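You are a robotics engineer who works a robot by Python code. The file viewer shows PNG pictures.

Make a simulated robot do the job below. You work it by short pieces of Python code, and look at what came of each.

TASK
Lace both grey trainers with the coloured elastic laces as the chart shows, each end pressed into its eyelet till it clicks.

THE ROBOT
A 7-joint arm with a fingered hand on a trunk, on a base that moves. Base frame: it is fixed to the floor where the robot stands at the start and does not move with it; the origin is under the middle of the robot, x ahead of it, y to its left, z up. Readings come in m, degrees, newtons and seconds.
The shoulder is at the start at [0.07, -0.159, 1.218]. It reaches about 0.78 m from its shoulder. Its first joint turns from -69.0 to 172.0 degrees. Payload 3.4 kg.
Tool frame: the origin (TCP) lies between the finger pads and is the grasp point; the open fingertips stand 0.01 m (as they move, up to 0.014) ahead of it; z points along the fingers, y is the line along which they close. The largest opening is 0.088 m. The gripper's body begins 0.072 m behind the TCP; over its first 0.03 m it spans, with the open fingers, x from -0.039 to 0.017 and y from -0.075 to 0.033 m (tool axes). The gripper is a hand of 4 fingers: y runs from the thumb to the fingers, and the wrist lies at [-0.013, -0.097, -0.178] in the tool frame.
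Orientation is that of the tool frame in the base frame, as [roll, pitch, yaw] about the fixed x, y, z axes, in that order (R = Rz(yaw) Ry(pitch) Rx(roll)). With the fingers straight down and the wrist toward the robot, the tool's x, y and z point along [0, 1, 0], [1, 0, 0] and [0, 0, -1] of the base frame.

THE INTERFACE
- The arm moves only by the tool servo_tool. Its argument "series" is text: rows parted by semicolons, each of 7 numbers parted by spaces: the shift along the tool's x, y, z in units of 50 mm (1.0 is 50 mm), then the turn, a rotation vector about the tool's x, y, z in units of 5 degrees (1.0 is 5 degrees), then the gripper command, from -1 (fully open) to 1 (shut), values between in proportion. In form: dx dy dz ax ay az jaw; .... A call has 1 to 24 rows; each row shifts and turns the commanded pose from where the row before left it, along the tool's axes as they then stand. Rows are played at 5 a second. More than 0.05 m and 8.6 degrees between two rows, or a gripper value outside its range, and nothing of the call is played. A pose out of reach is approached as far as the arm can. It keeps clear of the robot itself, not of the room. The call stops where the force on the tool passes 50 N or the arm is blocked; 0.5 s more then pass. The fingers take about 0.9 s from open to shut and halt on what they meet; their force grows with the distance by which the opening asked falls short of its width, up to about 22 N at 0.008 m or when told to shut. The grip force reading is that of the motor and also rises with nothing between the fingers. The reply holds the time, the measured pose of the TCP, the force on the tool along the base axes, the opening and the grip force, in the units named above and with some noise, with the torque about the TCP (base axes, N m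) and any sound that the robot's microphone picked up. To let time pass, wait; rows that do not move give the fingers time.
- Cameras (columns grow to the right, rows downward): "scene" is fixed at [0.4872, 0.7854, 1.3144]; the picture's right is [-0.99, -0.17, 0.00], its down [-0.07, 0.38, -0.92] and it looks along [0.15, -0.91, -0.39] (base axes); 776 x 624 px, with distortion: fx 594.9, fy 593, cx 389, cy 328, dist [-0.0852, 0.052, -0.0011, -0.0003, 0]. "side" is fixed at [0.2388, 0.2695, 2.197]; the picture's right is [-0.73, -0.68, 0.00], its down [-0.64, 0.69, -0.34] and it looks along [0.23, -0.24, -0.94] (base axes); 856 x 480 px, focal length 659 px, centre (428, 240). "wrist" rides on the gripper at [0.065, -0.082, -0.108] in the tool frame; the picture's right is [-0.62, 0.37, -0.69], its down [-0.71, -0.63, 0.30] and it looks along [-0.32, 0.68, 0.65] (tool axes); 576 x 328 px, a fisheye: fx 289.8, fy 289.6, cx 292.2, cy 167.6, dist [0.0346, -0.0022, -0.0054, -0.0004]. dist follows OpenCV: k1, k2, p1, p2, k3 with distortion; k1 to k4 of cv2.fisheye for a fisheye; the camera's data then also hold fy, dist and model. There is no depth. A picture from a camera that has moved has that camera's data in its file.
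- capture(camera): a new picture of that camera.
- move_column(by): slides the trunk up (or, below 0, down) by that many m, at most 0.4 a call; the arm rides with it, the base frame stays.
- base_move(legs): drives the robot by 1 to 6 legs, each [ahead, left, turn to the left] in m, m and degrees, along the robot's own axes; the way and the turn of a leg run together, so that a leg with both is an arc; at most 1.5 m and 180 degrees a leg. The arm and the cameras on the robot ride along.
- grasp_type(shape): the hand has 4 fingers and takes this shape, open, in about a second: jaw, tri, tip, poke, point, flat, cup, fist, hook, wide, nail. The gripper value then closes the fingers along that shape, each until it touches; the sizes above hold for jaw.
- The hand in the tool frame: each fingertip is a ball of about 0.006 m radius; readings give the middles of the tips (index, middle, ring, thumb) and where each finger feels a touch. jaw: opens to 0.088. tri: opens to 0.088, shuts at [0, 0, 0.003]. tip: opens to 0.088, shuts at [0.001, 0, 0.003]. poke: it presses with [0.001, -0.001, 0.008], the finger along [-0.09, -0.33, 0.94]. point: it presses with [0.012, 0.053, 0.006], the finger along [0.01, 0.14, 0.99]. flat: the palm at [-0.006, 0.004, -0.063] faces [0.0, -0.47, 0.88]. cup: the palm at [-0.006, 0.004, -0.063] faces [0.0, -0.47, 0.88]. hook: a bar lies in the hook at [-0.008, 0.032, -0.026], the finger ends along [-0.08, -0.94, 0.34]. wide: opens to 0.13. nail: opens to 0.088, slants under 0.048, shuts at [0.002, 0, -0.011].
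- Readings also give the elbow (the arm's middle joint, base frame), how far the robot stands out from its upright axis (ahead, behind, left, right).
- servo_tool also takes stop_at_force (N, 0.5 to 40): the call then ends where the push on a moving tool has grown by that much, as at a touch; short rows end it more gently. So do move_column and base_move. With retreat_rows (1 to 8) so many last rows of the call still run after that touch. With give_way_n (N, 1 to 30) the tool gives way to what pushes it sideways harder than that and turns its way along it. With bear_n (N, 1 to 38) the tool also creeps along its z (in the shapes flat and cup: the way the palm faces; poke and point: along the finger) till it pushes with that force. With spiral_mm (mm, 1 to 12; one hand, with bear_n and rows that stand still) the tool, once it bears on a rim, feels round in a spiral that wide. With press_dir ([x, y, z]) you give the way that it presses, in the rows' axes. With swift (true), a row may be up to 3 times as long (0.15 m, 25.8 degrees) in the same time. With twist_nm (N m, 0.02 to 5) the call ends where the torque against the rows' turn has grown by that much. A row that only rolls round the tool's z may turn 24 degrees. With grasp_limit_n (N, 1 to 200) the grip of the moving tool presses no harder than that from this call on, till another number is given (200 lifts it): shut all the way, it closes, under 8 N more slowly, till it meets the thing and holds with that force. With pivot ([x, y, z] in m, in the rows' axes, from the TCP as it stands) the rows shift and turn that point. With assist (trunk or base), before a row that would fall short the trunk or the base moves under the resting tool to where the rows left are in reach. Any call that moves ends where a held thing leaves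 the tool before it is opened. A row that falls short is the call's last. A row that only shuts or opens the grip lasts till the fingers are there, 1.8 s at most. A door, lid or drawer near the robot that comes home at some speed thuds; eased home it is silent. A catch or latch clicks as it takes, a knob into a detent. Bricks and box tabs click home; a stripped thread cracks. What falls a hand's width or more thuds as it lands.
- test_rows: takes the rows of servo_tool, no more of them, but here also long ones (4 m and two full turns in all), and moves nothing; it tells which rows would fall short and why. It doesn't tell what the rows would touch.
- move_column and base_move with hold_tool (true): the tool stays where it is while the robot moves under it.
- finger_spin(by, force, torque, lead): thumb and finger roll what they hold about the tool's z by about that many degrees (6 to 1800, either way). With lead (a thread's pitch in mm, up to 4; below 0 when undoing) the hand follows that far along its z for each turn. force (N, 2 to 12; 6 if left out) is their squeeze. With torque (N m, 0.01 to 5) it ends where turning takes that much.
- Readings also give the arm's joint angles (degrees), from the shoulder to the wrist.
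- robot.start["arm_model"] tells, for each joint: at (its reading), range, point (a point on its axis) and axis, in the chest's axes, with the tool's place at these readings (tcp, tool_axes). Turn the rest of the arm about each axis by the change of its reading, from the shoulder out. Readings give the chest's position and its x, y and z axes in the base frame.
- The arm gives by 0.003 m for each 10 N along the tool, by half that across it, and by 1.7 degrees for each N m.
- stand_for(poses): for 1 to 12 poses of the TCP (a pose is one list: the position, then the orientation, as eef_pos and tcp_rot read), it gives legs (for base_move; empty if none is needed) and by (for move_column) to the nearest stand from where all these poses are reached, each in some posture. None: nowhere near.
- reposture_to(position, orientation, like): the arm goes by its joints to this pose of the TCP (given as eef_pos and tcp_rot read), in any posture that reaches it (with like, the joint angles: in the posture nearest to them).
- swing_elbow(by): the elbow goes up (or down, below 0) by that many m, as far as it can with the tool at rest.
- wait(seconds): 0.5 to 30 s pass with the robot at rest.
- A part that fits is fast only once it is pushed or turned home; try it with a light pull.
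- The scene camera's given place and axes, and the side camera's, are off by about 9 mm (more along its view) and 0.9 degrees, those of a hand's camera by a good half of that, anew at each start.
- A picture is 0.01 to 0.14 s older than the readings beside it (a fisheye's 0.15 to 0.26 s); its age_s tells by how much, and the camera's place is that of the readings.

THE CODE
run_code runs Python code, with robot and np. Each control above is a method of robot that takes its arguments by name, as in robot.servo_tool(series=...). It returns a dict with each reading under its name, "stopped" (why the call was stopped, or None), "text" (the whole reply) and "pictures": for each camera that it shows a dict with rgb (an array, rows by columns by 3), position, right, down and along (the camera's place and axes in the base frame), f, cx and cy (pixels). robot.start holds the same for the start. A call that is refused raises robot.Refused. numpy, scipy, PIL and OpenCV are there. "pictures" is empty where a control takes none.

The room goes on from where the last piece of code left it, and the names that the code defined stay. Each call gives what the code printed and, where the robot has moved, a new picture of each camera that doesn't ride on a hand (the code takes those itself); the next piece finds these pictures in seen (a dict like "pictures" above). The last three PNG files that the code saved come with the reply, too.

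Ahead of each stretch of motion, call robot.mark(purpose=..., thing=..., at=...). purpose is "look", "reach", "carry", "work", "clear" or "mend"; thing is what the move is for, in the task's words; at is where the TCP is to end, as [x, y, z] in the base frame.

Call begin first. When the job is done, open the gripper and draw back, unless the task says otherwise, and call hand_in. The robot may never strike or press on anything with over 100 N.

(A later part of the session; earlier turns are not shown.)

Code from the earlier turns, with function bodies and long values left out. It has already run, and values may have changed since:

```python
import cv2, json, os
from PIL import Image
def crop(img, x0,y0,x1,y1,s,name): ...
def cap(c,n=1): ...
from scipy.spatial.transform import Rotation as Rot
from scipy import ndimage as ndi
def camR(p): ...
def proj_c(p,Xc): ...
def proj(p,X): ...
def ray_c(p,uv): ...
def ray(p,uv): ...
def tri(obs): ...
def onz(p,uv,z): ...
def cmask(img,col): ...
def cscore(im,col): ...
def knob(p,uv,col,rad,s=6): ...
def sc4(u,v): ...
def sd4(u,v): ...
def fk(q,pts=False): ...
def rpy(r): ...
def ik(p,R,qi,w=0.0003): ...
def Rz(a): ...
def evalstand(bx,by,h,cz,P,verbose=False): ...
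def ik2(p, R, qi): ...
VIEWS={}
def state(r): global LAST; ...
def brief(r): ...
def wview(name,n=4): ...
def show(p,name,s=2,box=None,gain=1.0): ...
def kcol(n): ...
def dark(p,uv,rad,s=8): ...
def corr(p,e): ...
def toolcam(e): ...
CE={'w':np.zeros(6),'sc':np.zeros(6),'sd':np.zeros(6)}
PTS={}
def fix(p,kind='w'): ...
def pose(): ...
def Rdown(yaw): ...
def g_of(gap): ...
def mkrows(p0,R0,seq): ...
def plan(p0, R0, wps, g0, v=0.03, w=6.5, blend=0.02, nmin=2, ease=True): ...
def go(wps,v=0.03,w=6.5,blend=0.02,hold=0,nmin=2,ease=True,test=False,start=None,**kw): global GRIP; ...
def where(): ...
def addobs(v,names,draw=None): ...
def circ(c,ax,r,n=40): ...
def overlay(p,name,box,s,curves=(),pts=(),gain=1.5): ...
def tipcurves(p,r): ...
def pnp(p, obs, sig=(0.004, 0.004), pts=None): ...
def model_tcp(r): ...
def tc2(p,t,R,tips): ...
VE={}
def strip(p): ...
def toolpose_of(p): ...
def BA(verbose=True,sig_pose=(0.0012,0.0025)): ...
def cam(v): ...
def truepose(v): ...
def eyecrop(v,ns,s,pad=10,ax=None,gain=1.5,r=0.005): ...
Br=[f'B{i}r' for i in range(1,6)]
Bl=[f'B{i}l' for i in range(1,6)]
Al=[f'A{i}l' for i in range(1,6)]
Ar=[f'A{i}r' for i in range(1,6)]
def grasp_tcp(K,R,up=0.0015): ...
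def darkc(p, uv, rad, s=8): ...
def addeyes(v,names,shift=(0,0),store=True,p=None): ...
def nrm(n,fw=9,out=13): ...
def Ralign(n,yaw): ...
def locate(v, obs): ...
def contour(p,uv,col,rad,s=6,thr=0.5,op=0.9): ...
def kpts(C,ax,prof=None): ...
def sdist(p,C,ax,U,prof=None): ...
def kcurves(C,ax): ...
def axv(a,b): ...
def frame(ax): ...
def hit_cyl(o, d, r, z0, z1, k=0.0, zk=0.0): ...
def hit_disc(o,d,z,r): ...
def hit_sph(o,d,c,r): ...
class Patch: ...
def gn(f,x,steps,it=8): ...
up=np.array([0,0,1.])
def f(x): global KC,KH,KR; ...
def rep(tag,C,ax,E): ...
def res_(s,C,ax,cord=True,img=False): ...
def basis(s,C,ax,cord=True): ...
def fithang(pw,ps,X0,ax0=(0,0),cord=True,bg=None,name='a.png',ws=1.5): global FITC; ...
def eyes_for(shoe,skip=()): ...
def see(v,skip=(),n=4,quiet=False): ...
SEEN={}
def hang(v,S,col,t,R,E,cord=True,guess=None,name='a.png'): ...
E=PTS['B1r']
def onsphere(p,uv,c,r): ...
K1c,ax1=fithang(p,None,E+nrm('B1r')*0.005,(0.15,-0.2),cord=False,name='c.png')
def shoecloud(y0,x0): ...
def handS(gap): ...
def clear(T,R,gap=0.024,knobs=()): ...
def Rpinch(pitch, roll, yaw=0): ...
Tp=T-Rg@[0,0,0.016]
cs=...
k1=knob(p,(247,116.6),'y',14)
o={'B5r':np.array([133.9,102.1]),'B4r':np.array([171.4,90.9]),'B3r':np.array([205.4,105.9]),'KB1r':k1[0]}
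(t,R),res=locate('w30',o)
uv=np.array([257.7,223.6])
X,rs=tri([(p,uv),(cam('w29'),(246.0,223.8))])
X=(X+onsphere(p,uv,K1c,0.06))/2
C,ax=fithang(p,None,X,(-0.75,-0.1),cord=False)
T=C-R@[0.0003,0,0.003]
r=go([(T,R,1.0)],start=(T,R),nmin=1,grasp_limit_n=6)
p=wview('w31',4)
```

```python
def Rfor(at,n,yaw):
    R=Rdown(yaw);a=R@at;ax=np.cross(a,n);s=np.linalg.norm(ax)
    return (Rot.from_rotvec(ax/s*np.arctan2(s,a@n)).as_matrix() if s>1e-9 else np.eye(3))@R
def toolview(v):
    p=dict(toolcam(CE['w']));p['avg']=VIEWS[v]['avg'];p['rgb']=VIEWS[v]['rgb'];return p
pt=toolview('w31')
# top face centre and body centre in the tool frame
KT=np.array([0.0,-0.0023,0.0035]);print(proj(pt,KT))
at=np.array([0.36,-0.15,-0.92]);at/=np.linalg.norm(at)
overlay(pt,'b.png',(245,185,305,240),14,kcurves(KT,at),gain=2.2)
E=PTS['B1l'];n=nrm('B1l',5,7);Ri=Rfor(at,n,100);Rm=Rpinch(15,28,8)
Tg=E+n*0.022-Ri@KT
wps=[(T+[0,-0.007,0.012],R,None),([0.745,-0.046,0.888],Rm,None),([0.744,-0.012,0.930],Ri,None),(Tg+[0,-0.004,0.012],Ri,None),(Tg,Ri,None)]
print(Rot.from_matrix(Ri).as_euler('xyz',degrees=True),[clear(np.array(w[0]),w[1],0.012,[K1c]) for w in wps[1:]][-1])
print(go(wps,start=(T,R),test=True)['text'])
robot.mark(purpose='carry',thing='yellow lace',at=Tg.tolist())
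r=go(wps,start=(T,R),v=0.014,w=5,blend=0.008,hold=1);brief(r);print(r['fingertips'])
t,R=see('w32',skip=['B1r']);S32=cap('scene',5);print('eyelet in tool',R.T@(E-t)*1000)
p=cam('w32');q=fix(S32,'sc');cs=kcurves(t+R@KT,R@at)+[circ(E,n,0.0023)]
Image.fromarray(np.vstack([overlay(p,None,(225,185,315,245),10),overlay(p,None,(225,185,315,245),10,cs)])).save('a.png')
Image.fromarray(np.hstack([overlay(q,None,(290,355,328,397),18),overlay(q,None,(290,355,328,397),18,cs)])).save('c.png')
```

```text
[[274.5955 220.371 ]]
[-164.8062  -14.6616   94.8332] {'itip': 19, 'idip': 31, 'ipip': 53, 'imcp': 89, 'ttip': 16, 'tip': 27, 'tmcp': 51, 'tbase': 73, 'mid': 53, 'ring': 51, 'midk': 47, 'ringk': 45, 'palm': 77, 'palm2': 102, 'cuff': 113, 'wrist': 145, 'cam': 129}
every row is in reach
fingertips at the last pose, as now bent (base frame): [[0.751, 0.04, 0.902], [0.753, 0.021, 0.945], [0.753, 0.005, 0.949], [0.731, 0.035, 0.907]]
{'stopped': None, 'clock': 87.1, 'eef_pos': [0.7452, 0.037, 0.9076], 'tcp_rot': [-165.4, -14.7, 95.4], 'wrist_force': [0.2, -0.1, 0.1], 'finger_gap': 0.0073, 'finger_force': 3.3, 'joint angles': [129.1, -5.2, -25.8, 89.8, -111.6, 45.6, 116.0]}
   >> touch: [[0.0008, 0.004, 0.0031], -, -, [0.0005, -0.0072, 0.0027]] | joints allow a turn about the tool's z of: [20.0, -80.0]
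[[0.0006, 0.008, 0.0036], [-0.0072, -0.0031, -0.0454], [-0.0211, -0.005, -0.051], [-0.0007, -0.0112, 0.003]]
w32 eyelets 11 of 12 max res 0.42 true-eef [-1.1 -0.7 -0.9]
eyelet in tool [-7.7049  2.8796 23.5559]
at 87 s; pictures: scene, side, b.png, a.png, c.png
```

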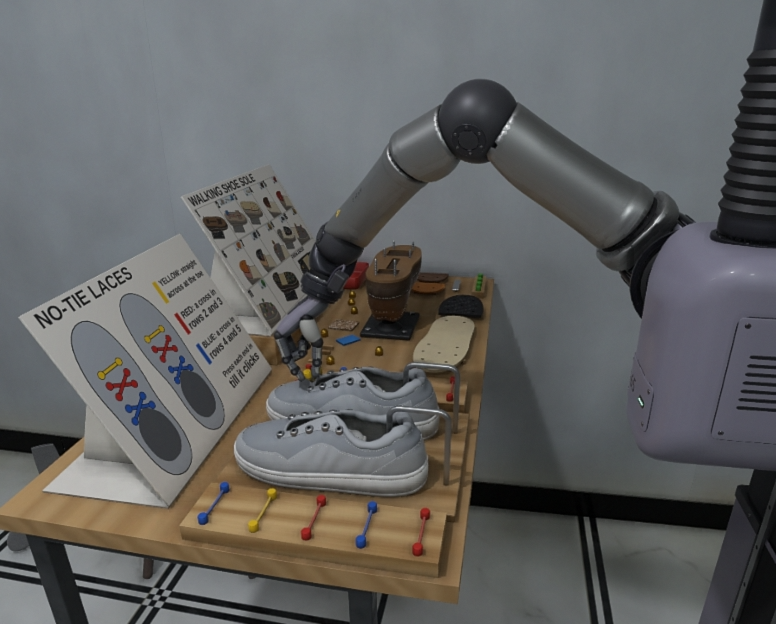

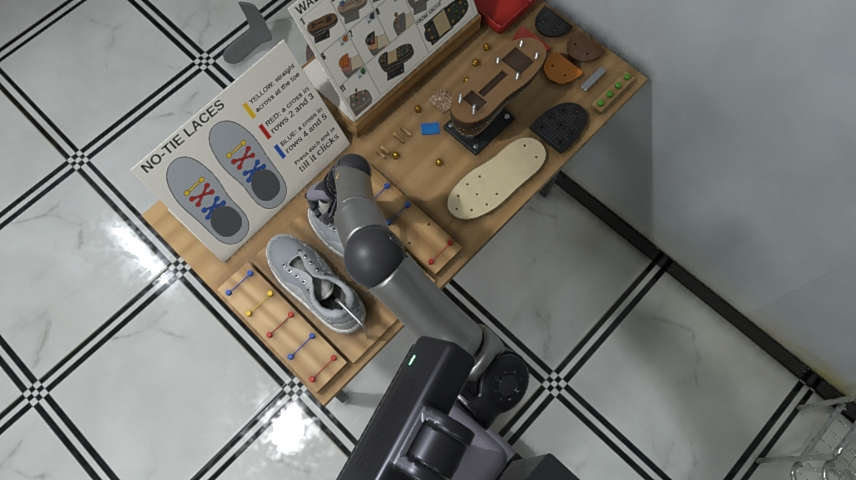

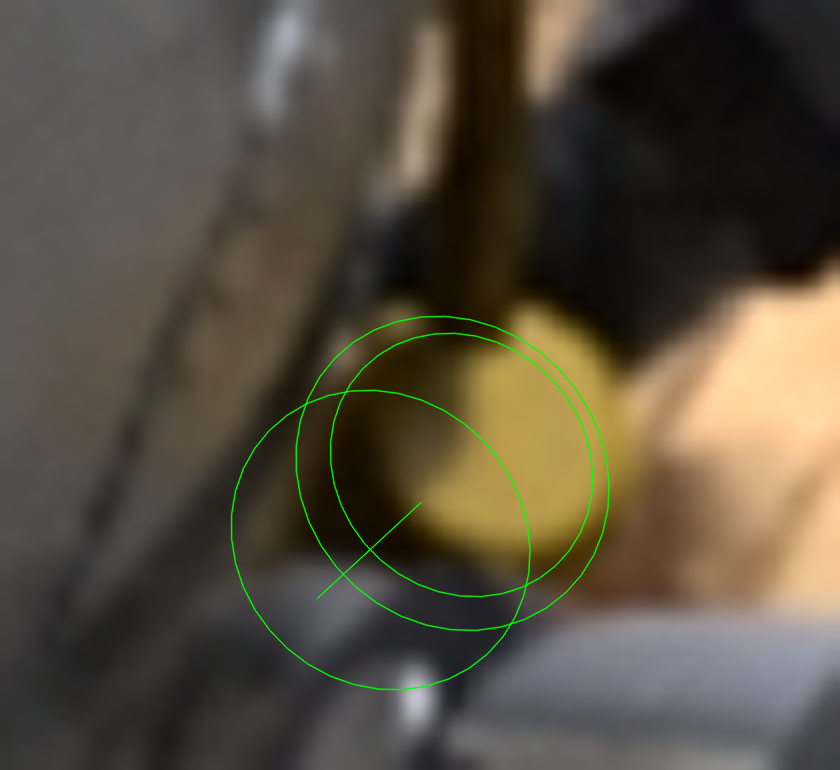

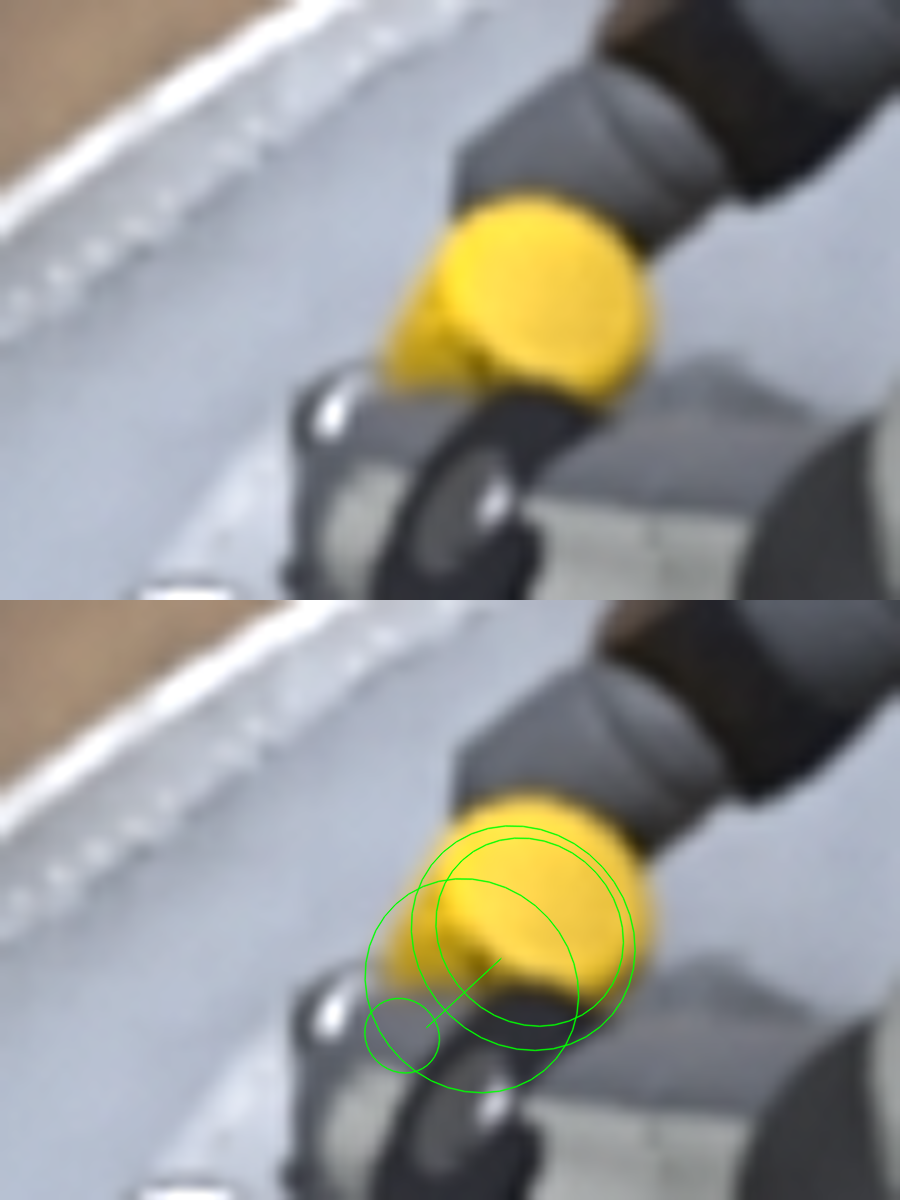

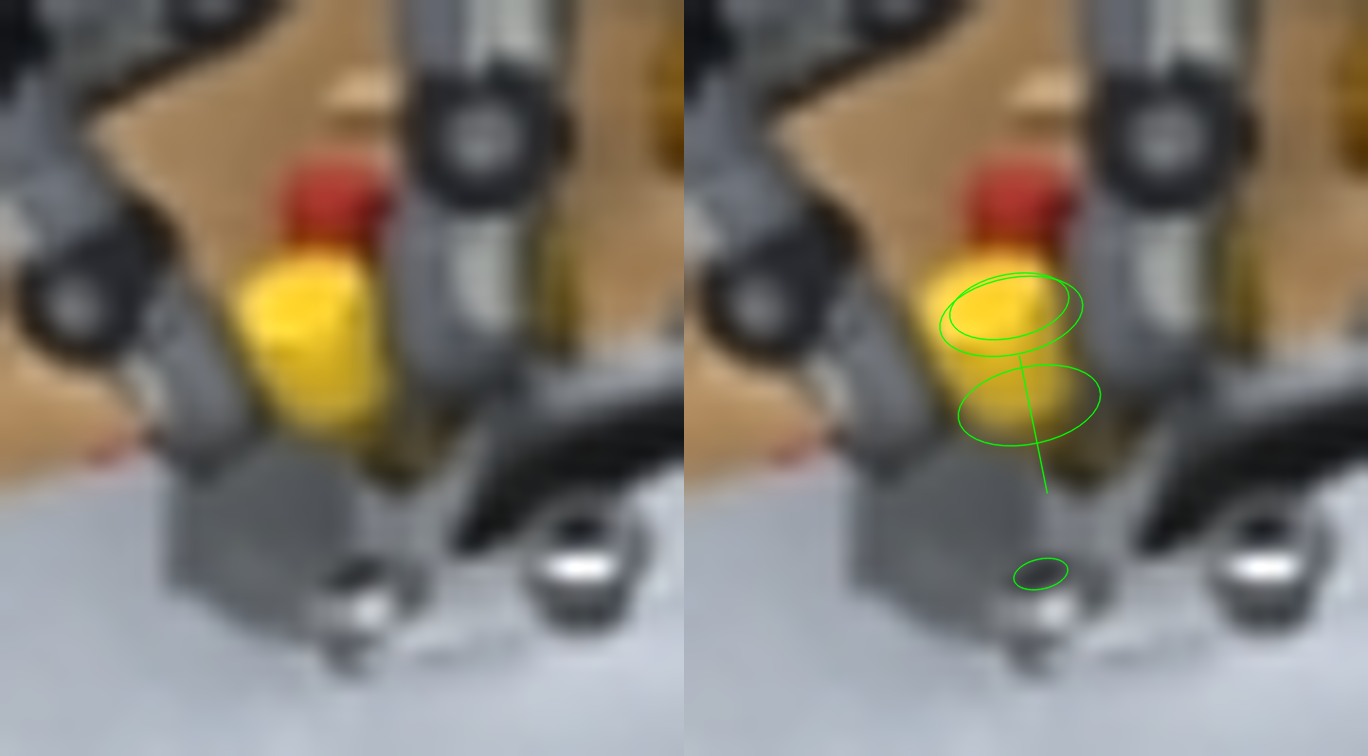

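```python
CW={'y':np.array([.5,.5,-1]),'r':np.array([1,-.5,-.5]),'b':np.array([-.5,-.5,1])}
CWW={'y':np.array([-.5,.9,-.4])*3,'r':np.array([.5,-.9,.4])*1.5,'b':np.array([-.5,-.5,1])}
def cres(s,C,ax,cord=False,img=False):
    B,a=s.basis(C,ax,cord);A=np.c_[B,1-a];Aw=A*s.w[:,None]
    x=np.linalg.solve(Aw.T@Aw+2e-2*np.eye(A.shape[1]),Aw.T@(s.c*s.w));M=A@x
    return (M,a) if img else (M-s.c)*s.w
def crew(s,C,ax,cord=False,d=3):
    s.w=s.mask*1.0;M,a=cres(s,C,ax,cord,True);near=ndi.binary_dilation((a>0.15).reshape(s.n,s.n),iterations=d).ravel()
    s.w=near*s.mask*1.0;M,a=cres(s,C,ax,cord,True);s.w=near*s.mask/np.sqrt(1+((M-s.c)/(0.12*np.percentile(s.c,97)))**2)
def cpic(s,C,ax,cord=False,size=330):
    M,a=cres(s,C,ax,cord,True);k=230/np.percentile(s.c,99)
    return np.hstack([cv2.resize(np.clip(Z,0,255).reshape(s.n,s.n,-1).astype(np.uint8)*np.ones(3,np.uint8),(size,size),interpolation=cv2.INTER_CUBIC) for Z in (s.I*1.3,s.c*k*s.mask+60*(1-s.mask),M*k*s.mask+60*(1-s.mask))])
def thumbmask(P_,col):
    # ignore everything at or below the lowest coloured pixel of each column (the thumb lies there)
    c=(cscore(P_.I,col).reshape(P_.n,P_.n));pk=np.percentile(c,90);m=c>0.6*pk;M=np.ones_like(c)
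    low=np.array([np.nonzero(m[:,j])[0].max() if m[:,j].any() else -1 for j in range(P_.n)]);js=np.nonzero(low>=0)[0]
    low=np.interp(np.arange(P_.n),js,low[js])
    for j in range(P_.n): M[int(max(low[j]-1,0)):,j]=0
    return M.ravel()
def inhand(v,col,tips,K0,a0,name='a.png',wood=False,extra=None):
    pt=toolview(v);P_=Patch(pt,proj(pt,K0)[0],21,S=3,sig=0.95);P_.c=P_.I@(CWW if wood else CW)[col];P_.mask=thumbmask(P_,col)
    ti,tt=np.array(tips[0]),np.array(tips[3]);mid=(ti+tt)/2;pa=(ti-tt)/np.linalg.norm(ti-tt)
    A=lambda x:-axv(-x[3],-x[4])
    x=np.r_[K0,a0[0]/-a0[2],a0[1]/-a0[2]];sc=np.percentile(P_.c,97)/100
    def f(x):
        a=A(x);side=np.cross(pa,a)
        pri=[(x[1]-mid[1])/0.0006,(x[:3]-mid)@side/0.0015,(a@pa)/0.12]
        return np.r_[cres(P_,x[:3],a)/sc/12,pri,extra(x[:3],a) if extra else []]
    for it in range(3):
        crew(P_,x[:3],A(x),d=5 if it==0 else 3);x=gn(f,x,[0.0002]*3+[0.03]*2,7)
    K,a=x[:3],A(x);print('in hand: centre',(K*1000).round(1),'axis',a.round(2),'tip',((K-a*0.014)*1000).round(1),'cost',round(float((f(x)**2).sum()),1))
    if name: Image.fromarray(cpic(P_,K,a)).save(name)
    return K,a
for a0 in [at,np.array([0.1,0,-1]),np.array([0.55,0.1,-0.8])]:
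    KT,aT=inhand('w32','y',LAST['fingertips'],np.array([0,-0.0015,0.0025]),a0)
tip=t+R@(KT-aT*0.014);print('tip rel eyelet',(tip-E)*1000,'axis lean',np.degrees(np.arctan((R@aT)[:2]/(R@aT)[2])),proj(q,tip))
cs=kcurves(t+R@KT,R@aT)+[circ(E,n,0.0023)]
Image.fromarray(np.hstack([overlay(q,None,(290,355,328,397),18),overlay(q,None,(290,355,328,397),18,cs)])).save('c.png')
```

```text
in hand: centre [ 0.1 -0.9  2.3] axis [ 0.44 -0.06 -0.89] tip [-6.1 -0.1 14.8] cost 60.6
in hand: centre [ 0.3 -1.3  1.8] axis [ 0.45 -0.04 -0.89] tip [-5.9 -0.7 14.3] cost 61.6
in hand: centre [-0.4 -0.1  3.4] axis [ 0.44  0.01 -0.9 ] tip [-6.6 -0.2 15.9] cost 64.4
tip rel eyelet [-0.9696 -1.1194  8.1576] axis lean [12.819 13.579] [[309.8322 381.3836]]
at 87 s; pictures: a.png, c.png
```

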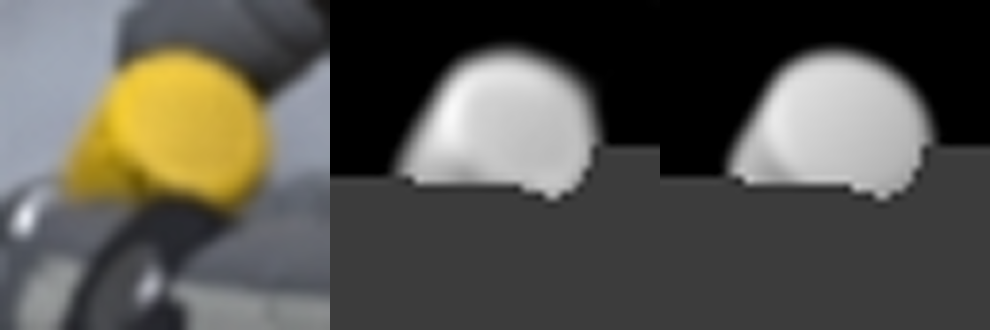

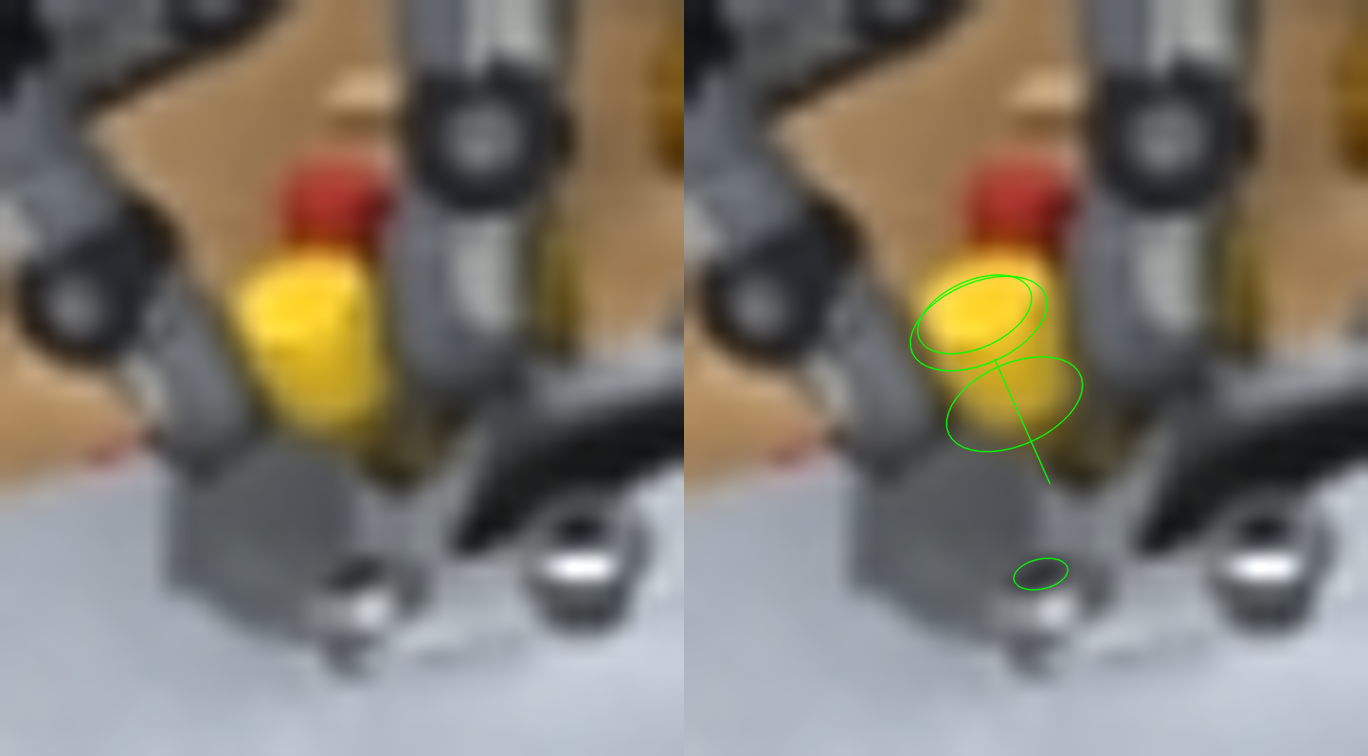

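```python
KT=np.array([0.0002,-0.0012,0.002]);aT=np.array([0.445,-0.05,-0.894]);tipT=KT-aT*0.014
a=R@aT;nn=nrm('B1l',10,11)
print((t+R@tipT-E)*1000)
T1=E+nn*0.003-R@tipT;T2=E-nn*0.007-R@tipT
robot.mark(purpose='work',thing='yellow lace',at=T2.tolist())
r=go([(T1,R,None),(T2,R,None)],start=(t,R),v=0.003,blend=0,ease=False,stop_at_force=5);brief(r);print(r['fingertips'])
t2,R2=see('w33',skip=['B1r','B1l']);S33=cap('scene',4)
K,a_=inhand('w33','y',LAST['fingertips'],KT,aT);print('centre rel eyelet',(t2+R2@K-E)*1000,'tip',(t2+R2@(K-a_*0.014)-E)*1000)
overlay(S33,'c.png',(290,355,328,397),18)
```

```text
[-0.9046 -0.9261  9.7094]
{'stopped': None, 'clock': 88.9, 'eef_pos': [0.7453, 0.038, 0.8914], 'tcp_rot': [-165.5, -14.7, 95.4], 'wrist_force': [1.9, 1.3, 2.3], 'finger_gap': 0.0083, 'finger_force': 5.4, 'joint angles': [127.4, -4.4, -24.9, 89.7, -110.1, 44.1, 114.1]}
   >> touch: [[0.0007, 0.0044, 0.003], -, -, [-0.0003, -0.0069, 0.0018]] | joints allow a turn about the tool's z of: [30.0, -80.0]
[[0.0006, 0.008, 0.0036], [-0.0072, -0.0031, -0.0454], [-0.0211, -0.005, -0.051], [-0.0001, -0.0131, 0.0019]]
w33 eyelets 9 of 9 max res 0.37 true-eef [-0.8 -1.  -0.3]
in hand: centre [ 1.6 -1.9 -0.1] axis [ 0.55 -0.13 -0.82] tip [-6.1 -0.1 11.4] cost 39.6
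centre rel eyelet [ 1.4874  3.7144 10.1003] tip [ 0.7961 -0.9297 -3.0889]
at 89 s; pictures: scene, side, a.png, c.png
```

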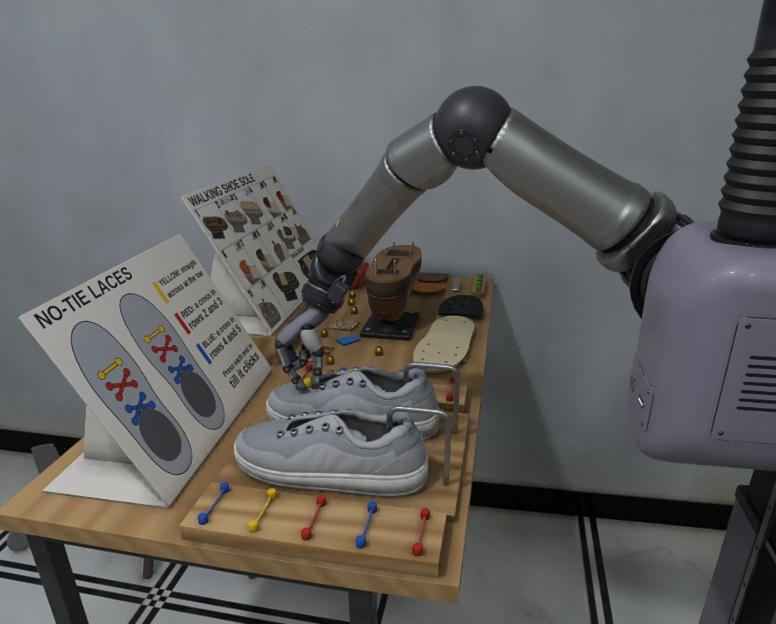

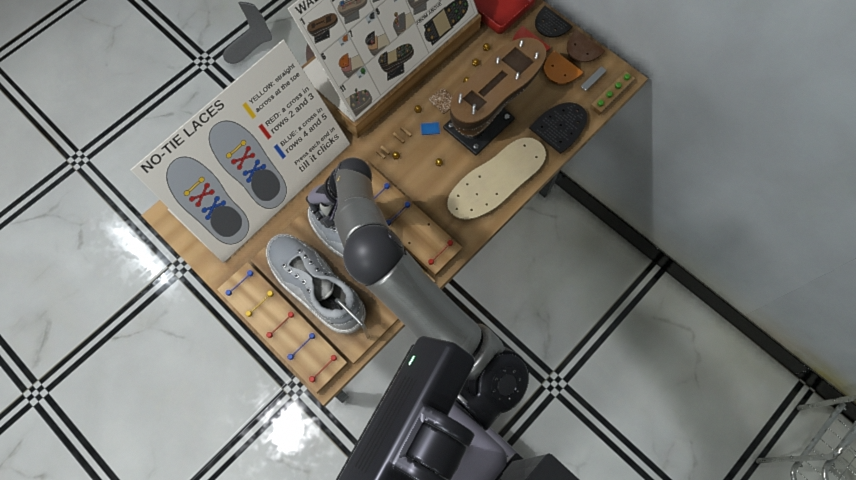

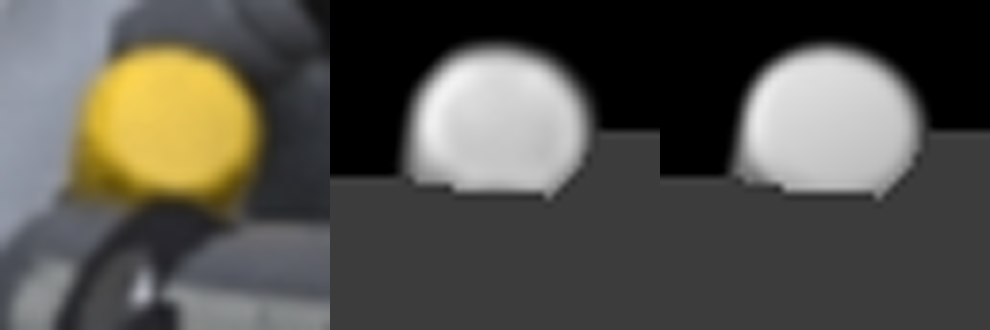

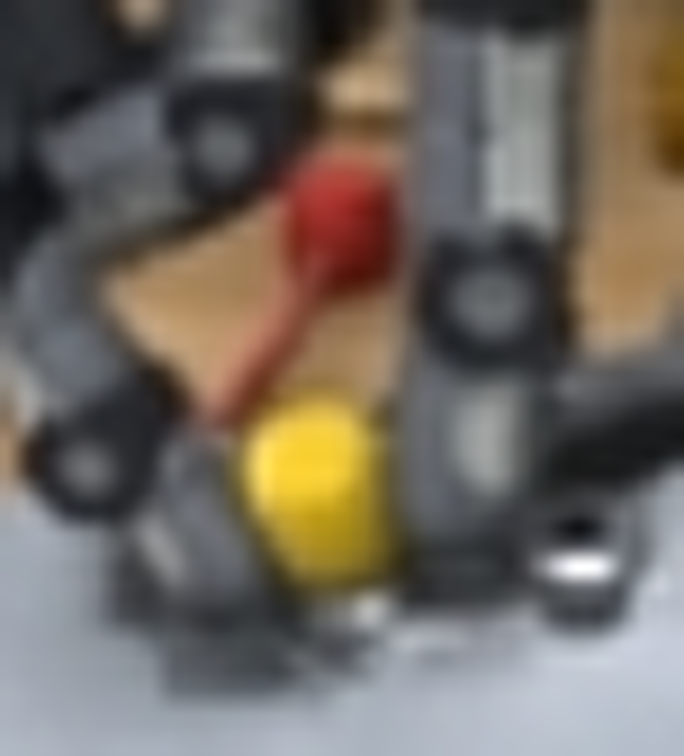

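```python
T3=T2-nn*0.003+[0,-0.001,0]
r=go([(T3,R,None)],start=(T2,R),v=0.001,ease=False,stop_at_force=6,grasp_limit_n=13,hold=1);brief(r);print(r['fingertips'])
t2,R2=see('w34',skip=['B1r','B1l']);S34=cap('scene',4)
K,a_=inhand('w34','y',LAST['fingertips'],K,a_);print('centre rel eyelet',(t2+R2@K-E)*1000,'tip',(t2+R2@(K-a_*0.014)-E)*1000, 'cmd-true',(T3-t2)*1000)
overlay(S34,'c.png',(290,355,328,397),18)
```

```text
{'stopped': None, 'clock': 90.1, 'eef_pos': [0.7424, 0.0361, 0.8907], 'tcp_rot': [-165.5, -14.7, 95.4], 'wrist_force': [-0.4, 1.6, 5.7], 'finger_gap': 0.0058, 'finger_force': 13.5, 'joint angles': [127.1, -4.2, -25.0, 89.6, -110.0, 44.0, 113.8]}
   >> touch: [[0.0031, 0.0045, 0.003], -, -, [-0.002, -0.0073, 0.0013]] | joints allow a turn about the tool's z of: [30.0, -80.0]
[[0.0056, 0.0055, 0.0025], [-0.0068, -0.0018, -0.0485], [-0.0208, -0.0033, -0.055], [-0.0036, -0.0097, 0.0025]]
w34 eyelets 10 of 10 max res 0.38 true-eef [ 1.  -0.1 -1.3]
in hand: centre [ 1.6 -1.4 -0.6] axis [ 0.46 -0.17 -0.87] tip [-4.8  1.  11.6] cost 61.4
centre rel eyelet [0.9781 2.5684 8.7471] tip [ 0.5029 -0.5543 -4.892 ] cmd-true [-0.0973 -1.6063 -2.1009]
at 90 s; pictures: scene, side, a.png, c.png
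```

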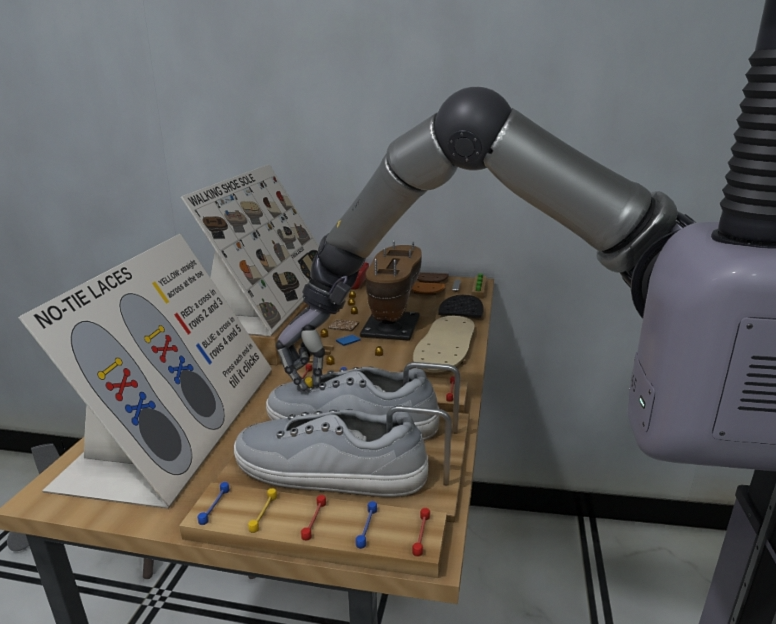

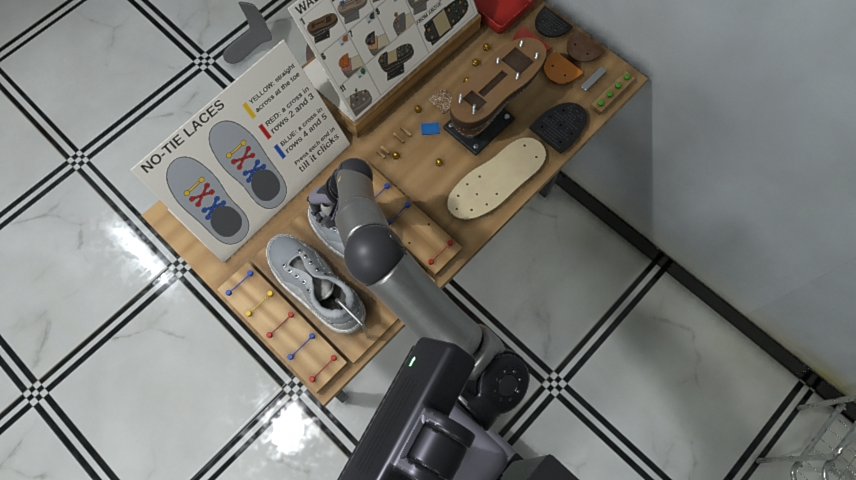

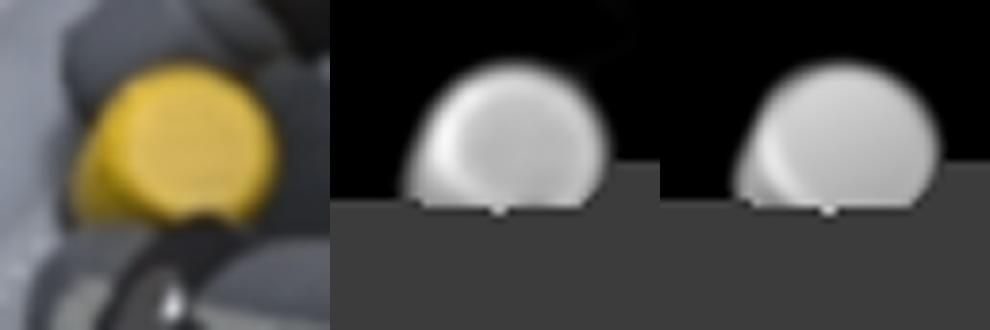

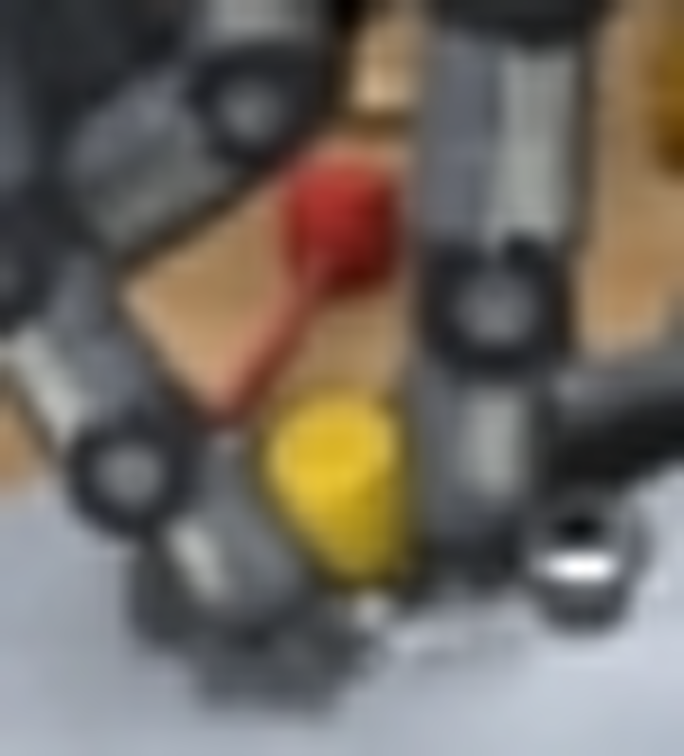

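```python
Rn=Ralign(nrm('B1l',7,6),105);top=E+nn*0.0138
Tp=top+nn*0.016-Rn@[0.0005,0.0,0]
robot.mark(purpose='work',thing='yellow lace',at=(top+nn*0.004).tolist())
a1=t2+[0.0015,0,0.0005]
seq=[(a1,R,g_of(0.017)),(a1+nn*0.002,R,g_of(0.018)),(a1+nn*0.008,R,g_of(0.019))]
seq+=plan(seq[-1][0],R,[(a1+nn*0.016,R,g_of(0.018)),(Tp,Rn,1.0)],g_of(0.019),v=0.008,w=5,blend=0.003)
r=state(robot.servo_tool(series=mkrows(T3,R,seq),grasp_limit_n=8));GRIP=1.0;brief(r);print(r['fingertips'])
t,R=see('w35',skip=['B1r','B1l']);S35=cap('scene',4);print('top in tool',R.T@(top-t)*1000)
q=fix(S35,'sc');cs=kcurves(E+nn*0.0088,nn)
Image.fromarray(np.hstack([overlay(q,None,(290,355,328,397),18),overlay(q,None,(290,355,328,397),18,cs)])).save('c.png');overlay(cam('w35'),'a.png',(215,175,315,250),10,cs)
```

```text
{'stopped': None, 'clock': 92.7, 'eef_pos': [0.7447, 0.0416, 0.9102], 'tcp_rot': [-171.8, 3.6, 105.4], 'wrist_force': [-0.4, 0.5, -0.6], 'finger_gap': 0.0, 'finger_force': 8.2, 'joint angles': [135.7, -11.1, -20.2, 100.1, -104.6, 27.7, 95.7]}
   >> joints allow a turn about the tool's z of: [10.0, -110.0]
[[0.0019, 0.0043, 0.0026], [-0.0073, -0.0033, -0.0411], [-0.021, -0.0057, -0.048], [0.0005, -0.0042, 0.002]]
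w35 eyelets 11 of 13 max res 0.21 true-eef [ 0.8 -0.4  0.3]
top in tool [-2.4184 -0.8404 15.5971]
at 93 s; pictures: scene, side, c.png, a.png
```

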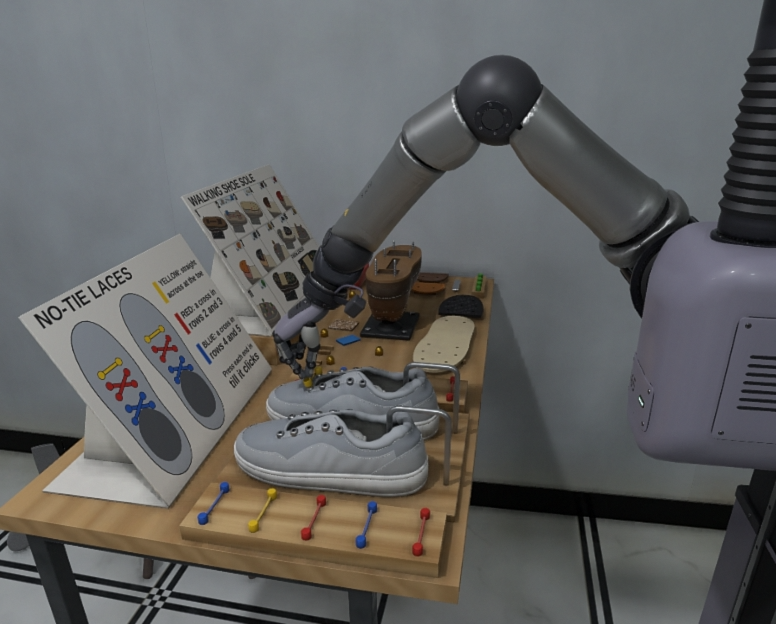

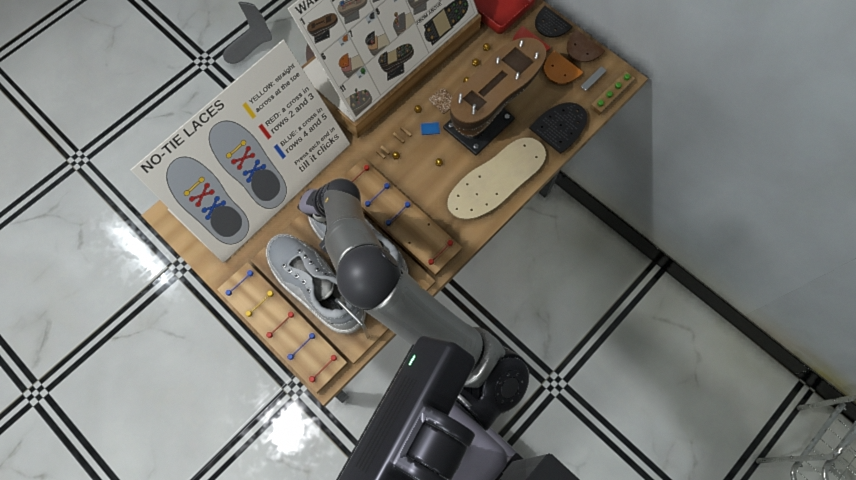

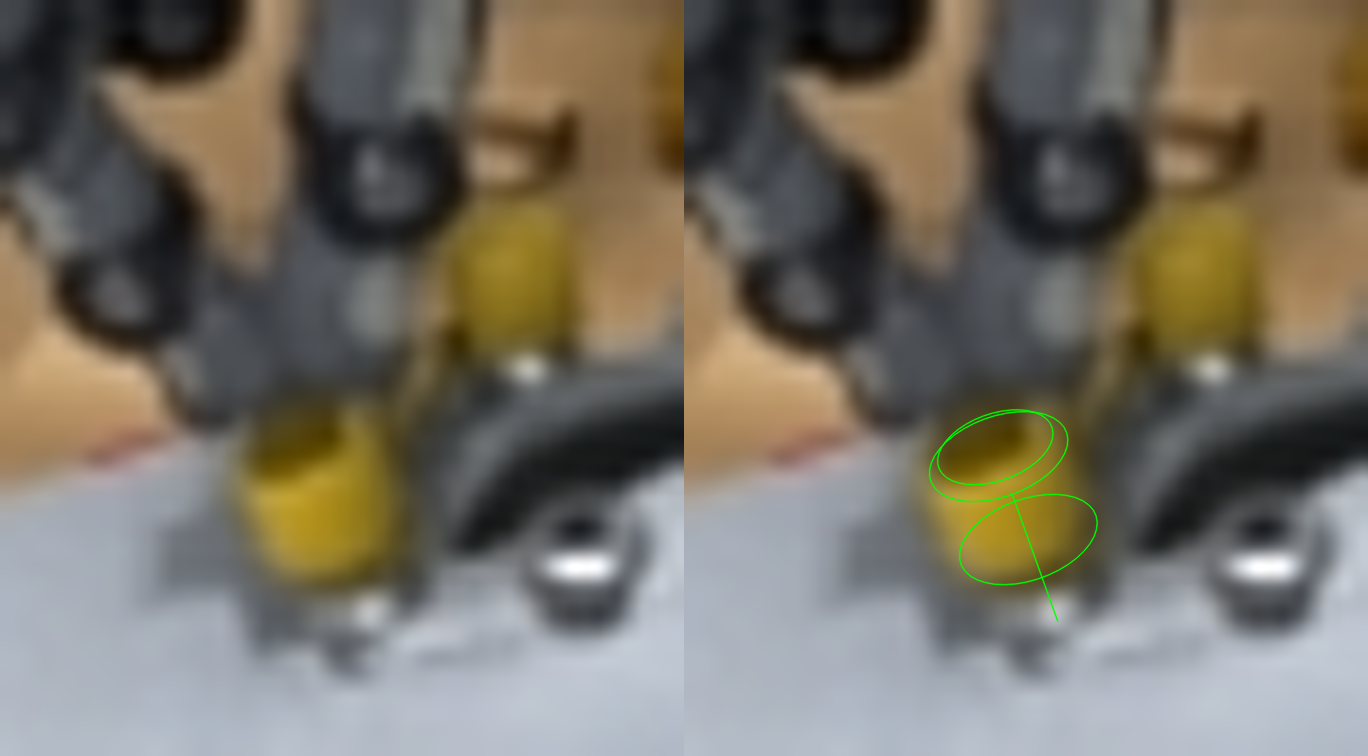

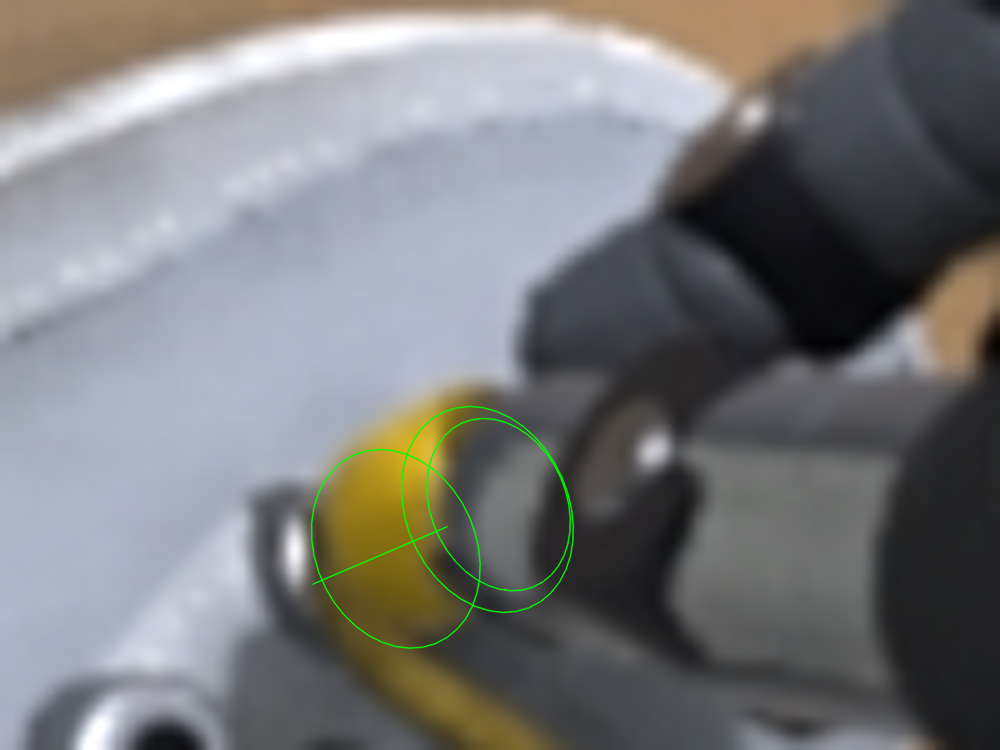

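```python
top=top+[0.0005,0.001,0]
T1=top+nn*0.011-R@[0.001,0,0];T2=top-nn*0.0045-R@[0.001,0,0]
r=go([(T1,R,1.0),(T2,R,1.0)],start=(t,R),v=0.003,blend=0,ease=False,stop_at_force=24);brief(r);print(r['fingertips'])
```

```text
{'stopped': None, 'clock': 94.5, 'eef_pos': [0.7445, 0.0367, 0.9], 'tcp_rot': [-172.3, 3.9, 105.2], 'wrist_force': [0.2, -0.5, 15.4], 'finger_gap': 0.0, 'finger_force': 4.6, 'joint angles': [134.0, -9.2, -19.5, 99.5, -102.5, 25.9, 92.4]}
   >> touch: [-, -, -, [-0.0011, -0.0041, 0.0065]] | joints allow a turn about the tool's z of: [20.0, -110.0] | heard: snap
[[0.0016, 0.0025, 0.0032], [-0.0075, -0.003, -0.0457], [-0.0206, -0.004, -0.0513], [-0.0025, -0.0041, 0.0023]]
at 95 s; pictures: scene, side
```

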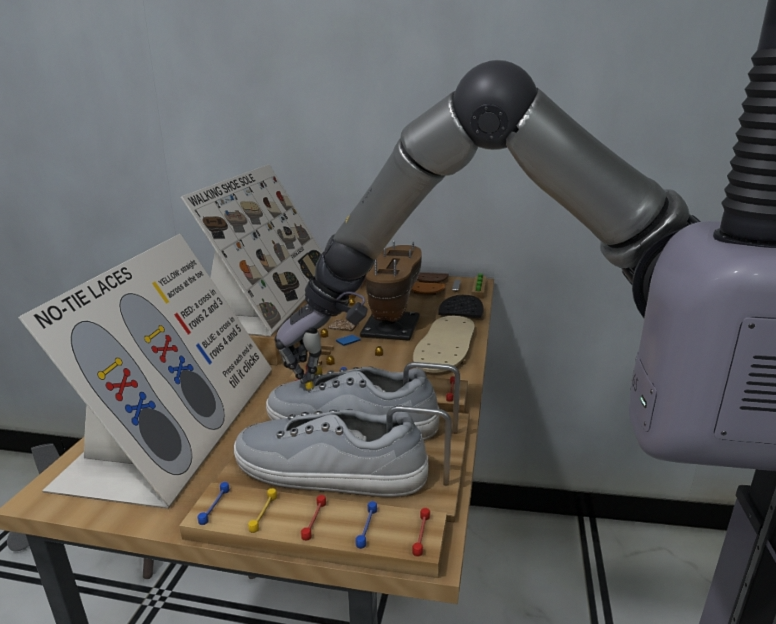

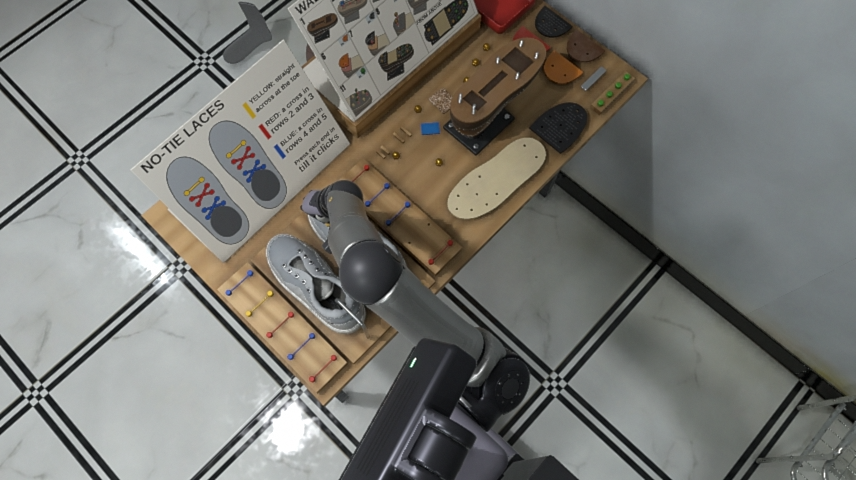

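```python
CMD=(T2.copy(),R.copy())
def mv(wps,**kw):
    global CMD
    r=go(wps,start=CMD,**kw)
    if not kw.get('test'):
        w=wps[-1];Rl=Rdown(w[1]) if np.isscalar(w[1]) else w[1]
        CMD=(np.array(w[0],float),Rl) if not r['stopped'] else (np.array(r['eef_pos']),rpy(r['tcp_rot']))
        brief(r)
    return r
FILLED={'B1r':'y','B1l':'y'};GONE={'R3'};KNOBAT={}
def inhandzone(u): return (u[0]>238 and u[1]>min(222,168+(280-u[0])*0.9)-12 and u[1]<300) if u[0]<330 else u[1]>100
def see(v,skip=(),n=4,free=True,board=True):
    global CMD
    p=wview(v,n);VE[v]=np.zeros(6);o2={}
    # start from the mean of reading and camera data
    b=strip(p);VE[v][:3]=camR(b)@((b['tcp']-toolpose_of(b)[0])*0.5)
    for it in range(3):
        c=cam(v);o={}
        for m in Al+Ar+Bl+Br:
            if m in skip: continue
            d=c['position']-PTS[m];L=np.linalg.norm(d);u=proj(c,PTS[m])[0]
            if inhandzone(u) or not(6<u[0]<570 and 6<u[1]<321): continue
            if m in FILLED:
                if m in KNOBAT and 14<u[1]<312 and u[0]>16:
                    k=knob(c,proj(c,PTS['K'+m])[0],FILLED[m],0.0068*290/L)
                    if k is not None and 0.8<k[1]/(0.0068*290/L)<1.15: o['K'+m]=k[0]
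            elif nrm(m)@d/L>0.4:
                x,cn=darkc(c,u,max(1.5,0.0023*290/L))
                if cn>0: o[m]=x
        if board:
            for m in [s+str(i)+j for s in 'LR' for i in range(5) for j in '01']:
                if m[:2] in GONE or m in skip: continue
                d=c['position']-PTS[m];L=np.linalg.norm(d);u=proj(c,PTS[m])[0];rad=0.0068*290/L
                if inhandzone(u) or not(rad+2<u[0]<570 and rad+2<u[1]<326-rad): continue
                k=knob(c,u,kcol(m),rad)
                if k is not None and 0.85<k[1]/rad<1.15 and np.linalg.norm(k[0]-u)<5: o[m]=k[0]
        if len(o)<2: break
        _,res=locate(v,o);e=np.linalg.norm(res,axis=1);o2={m:o[m] for m,x in zip(o,e) if x<(1.0 if it else 1.5)}
        if len(o2)>=2: _,res=locate(v,o2)
    t,R=truepose(v);SEEN[v]=o2
    print(v,'marks',len(o2),'of',len(o),'res',(np.abs(res).max().round(2) if len(o)>=2 else None),'true-eef',((t-p['tcp'])*1000).round(1),'true-cmd',((t-CMD[0])*1000).round(1))
    if free: CMD=(t,R)
    return t,R
Image.fromarray(np.hstack([overlay(VIEWS['w26'],None,(330,20,430,115),8,gain=1.2),overlay(VIEWS['w24'],None,(325,0,425,95),8,gain=1.2)])).save('a.png')
def board_pose(n,yaw): R=Rdown(yaw);return PTS[n]+[0,0,0.0043]-R@[0.0003,-0.001,0],R
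for n,yaw in [('R01',115),('R01',130),('R41',135),('R11',135),('R21',135)]:
    T,R_=board_pose(n,yaw);c=clear(T,R_,0.022);print(n,yaw,T,min((v,k) for k,v in c.items() if k not in('itip','ttip')))
T,R_=board_pose('R01',120)
print(mv([(CMD[0]+nn*0.03,CMD[1],1.0),([0.785,-0.07,0.925],112,g_of(0.024)),(T,R_,g_of(0.024))],test=True)['text'])
```

```text
R01 115 [ 0.7977 -0.1308  0.8315] (13, 'idip')
R01 130 [ 0.7976 -0.1305  0.8315] (13, 'idip')
R41 135 [ 0.5342 -0.1256  0.8315] (13, 'idip')
R11 135 [ 0.7322 -0.1289  0.8315] (13, 'idip')
R21 135 [ 0.6662 -0.1275  0.8316] (13, 'idip')
every row is in reach
fingertips at the last pose, as now bent (base frame): [[0.8, -0.129, 0.831], [0.798, -0.139, 0.88], [0.805, -0.151, 0.886], [0.795, -0.135, 0.832]]
at 95 s; pictures: scene, side, a.png
```

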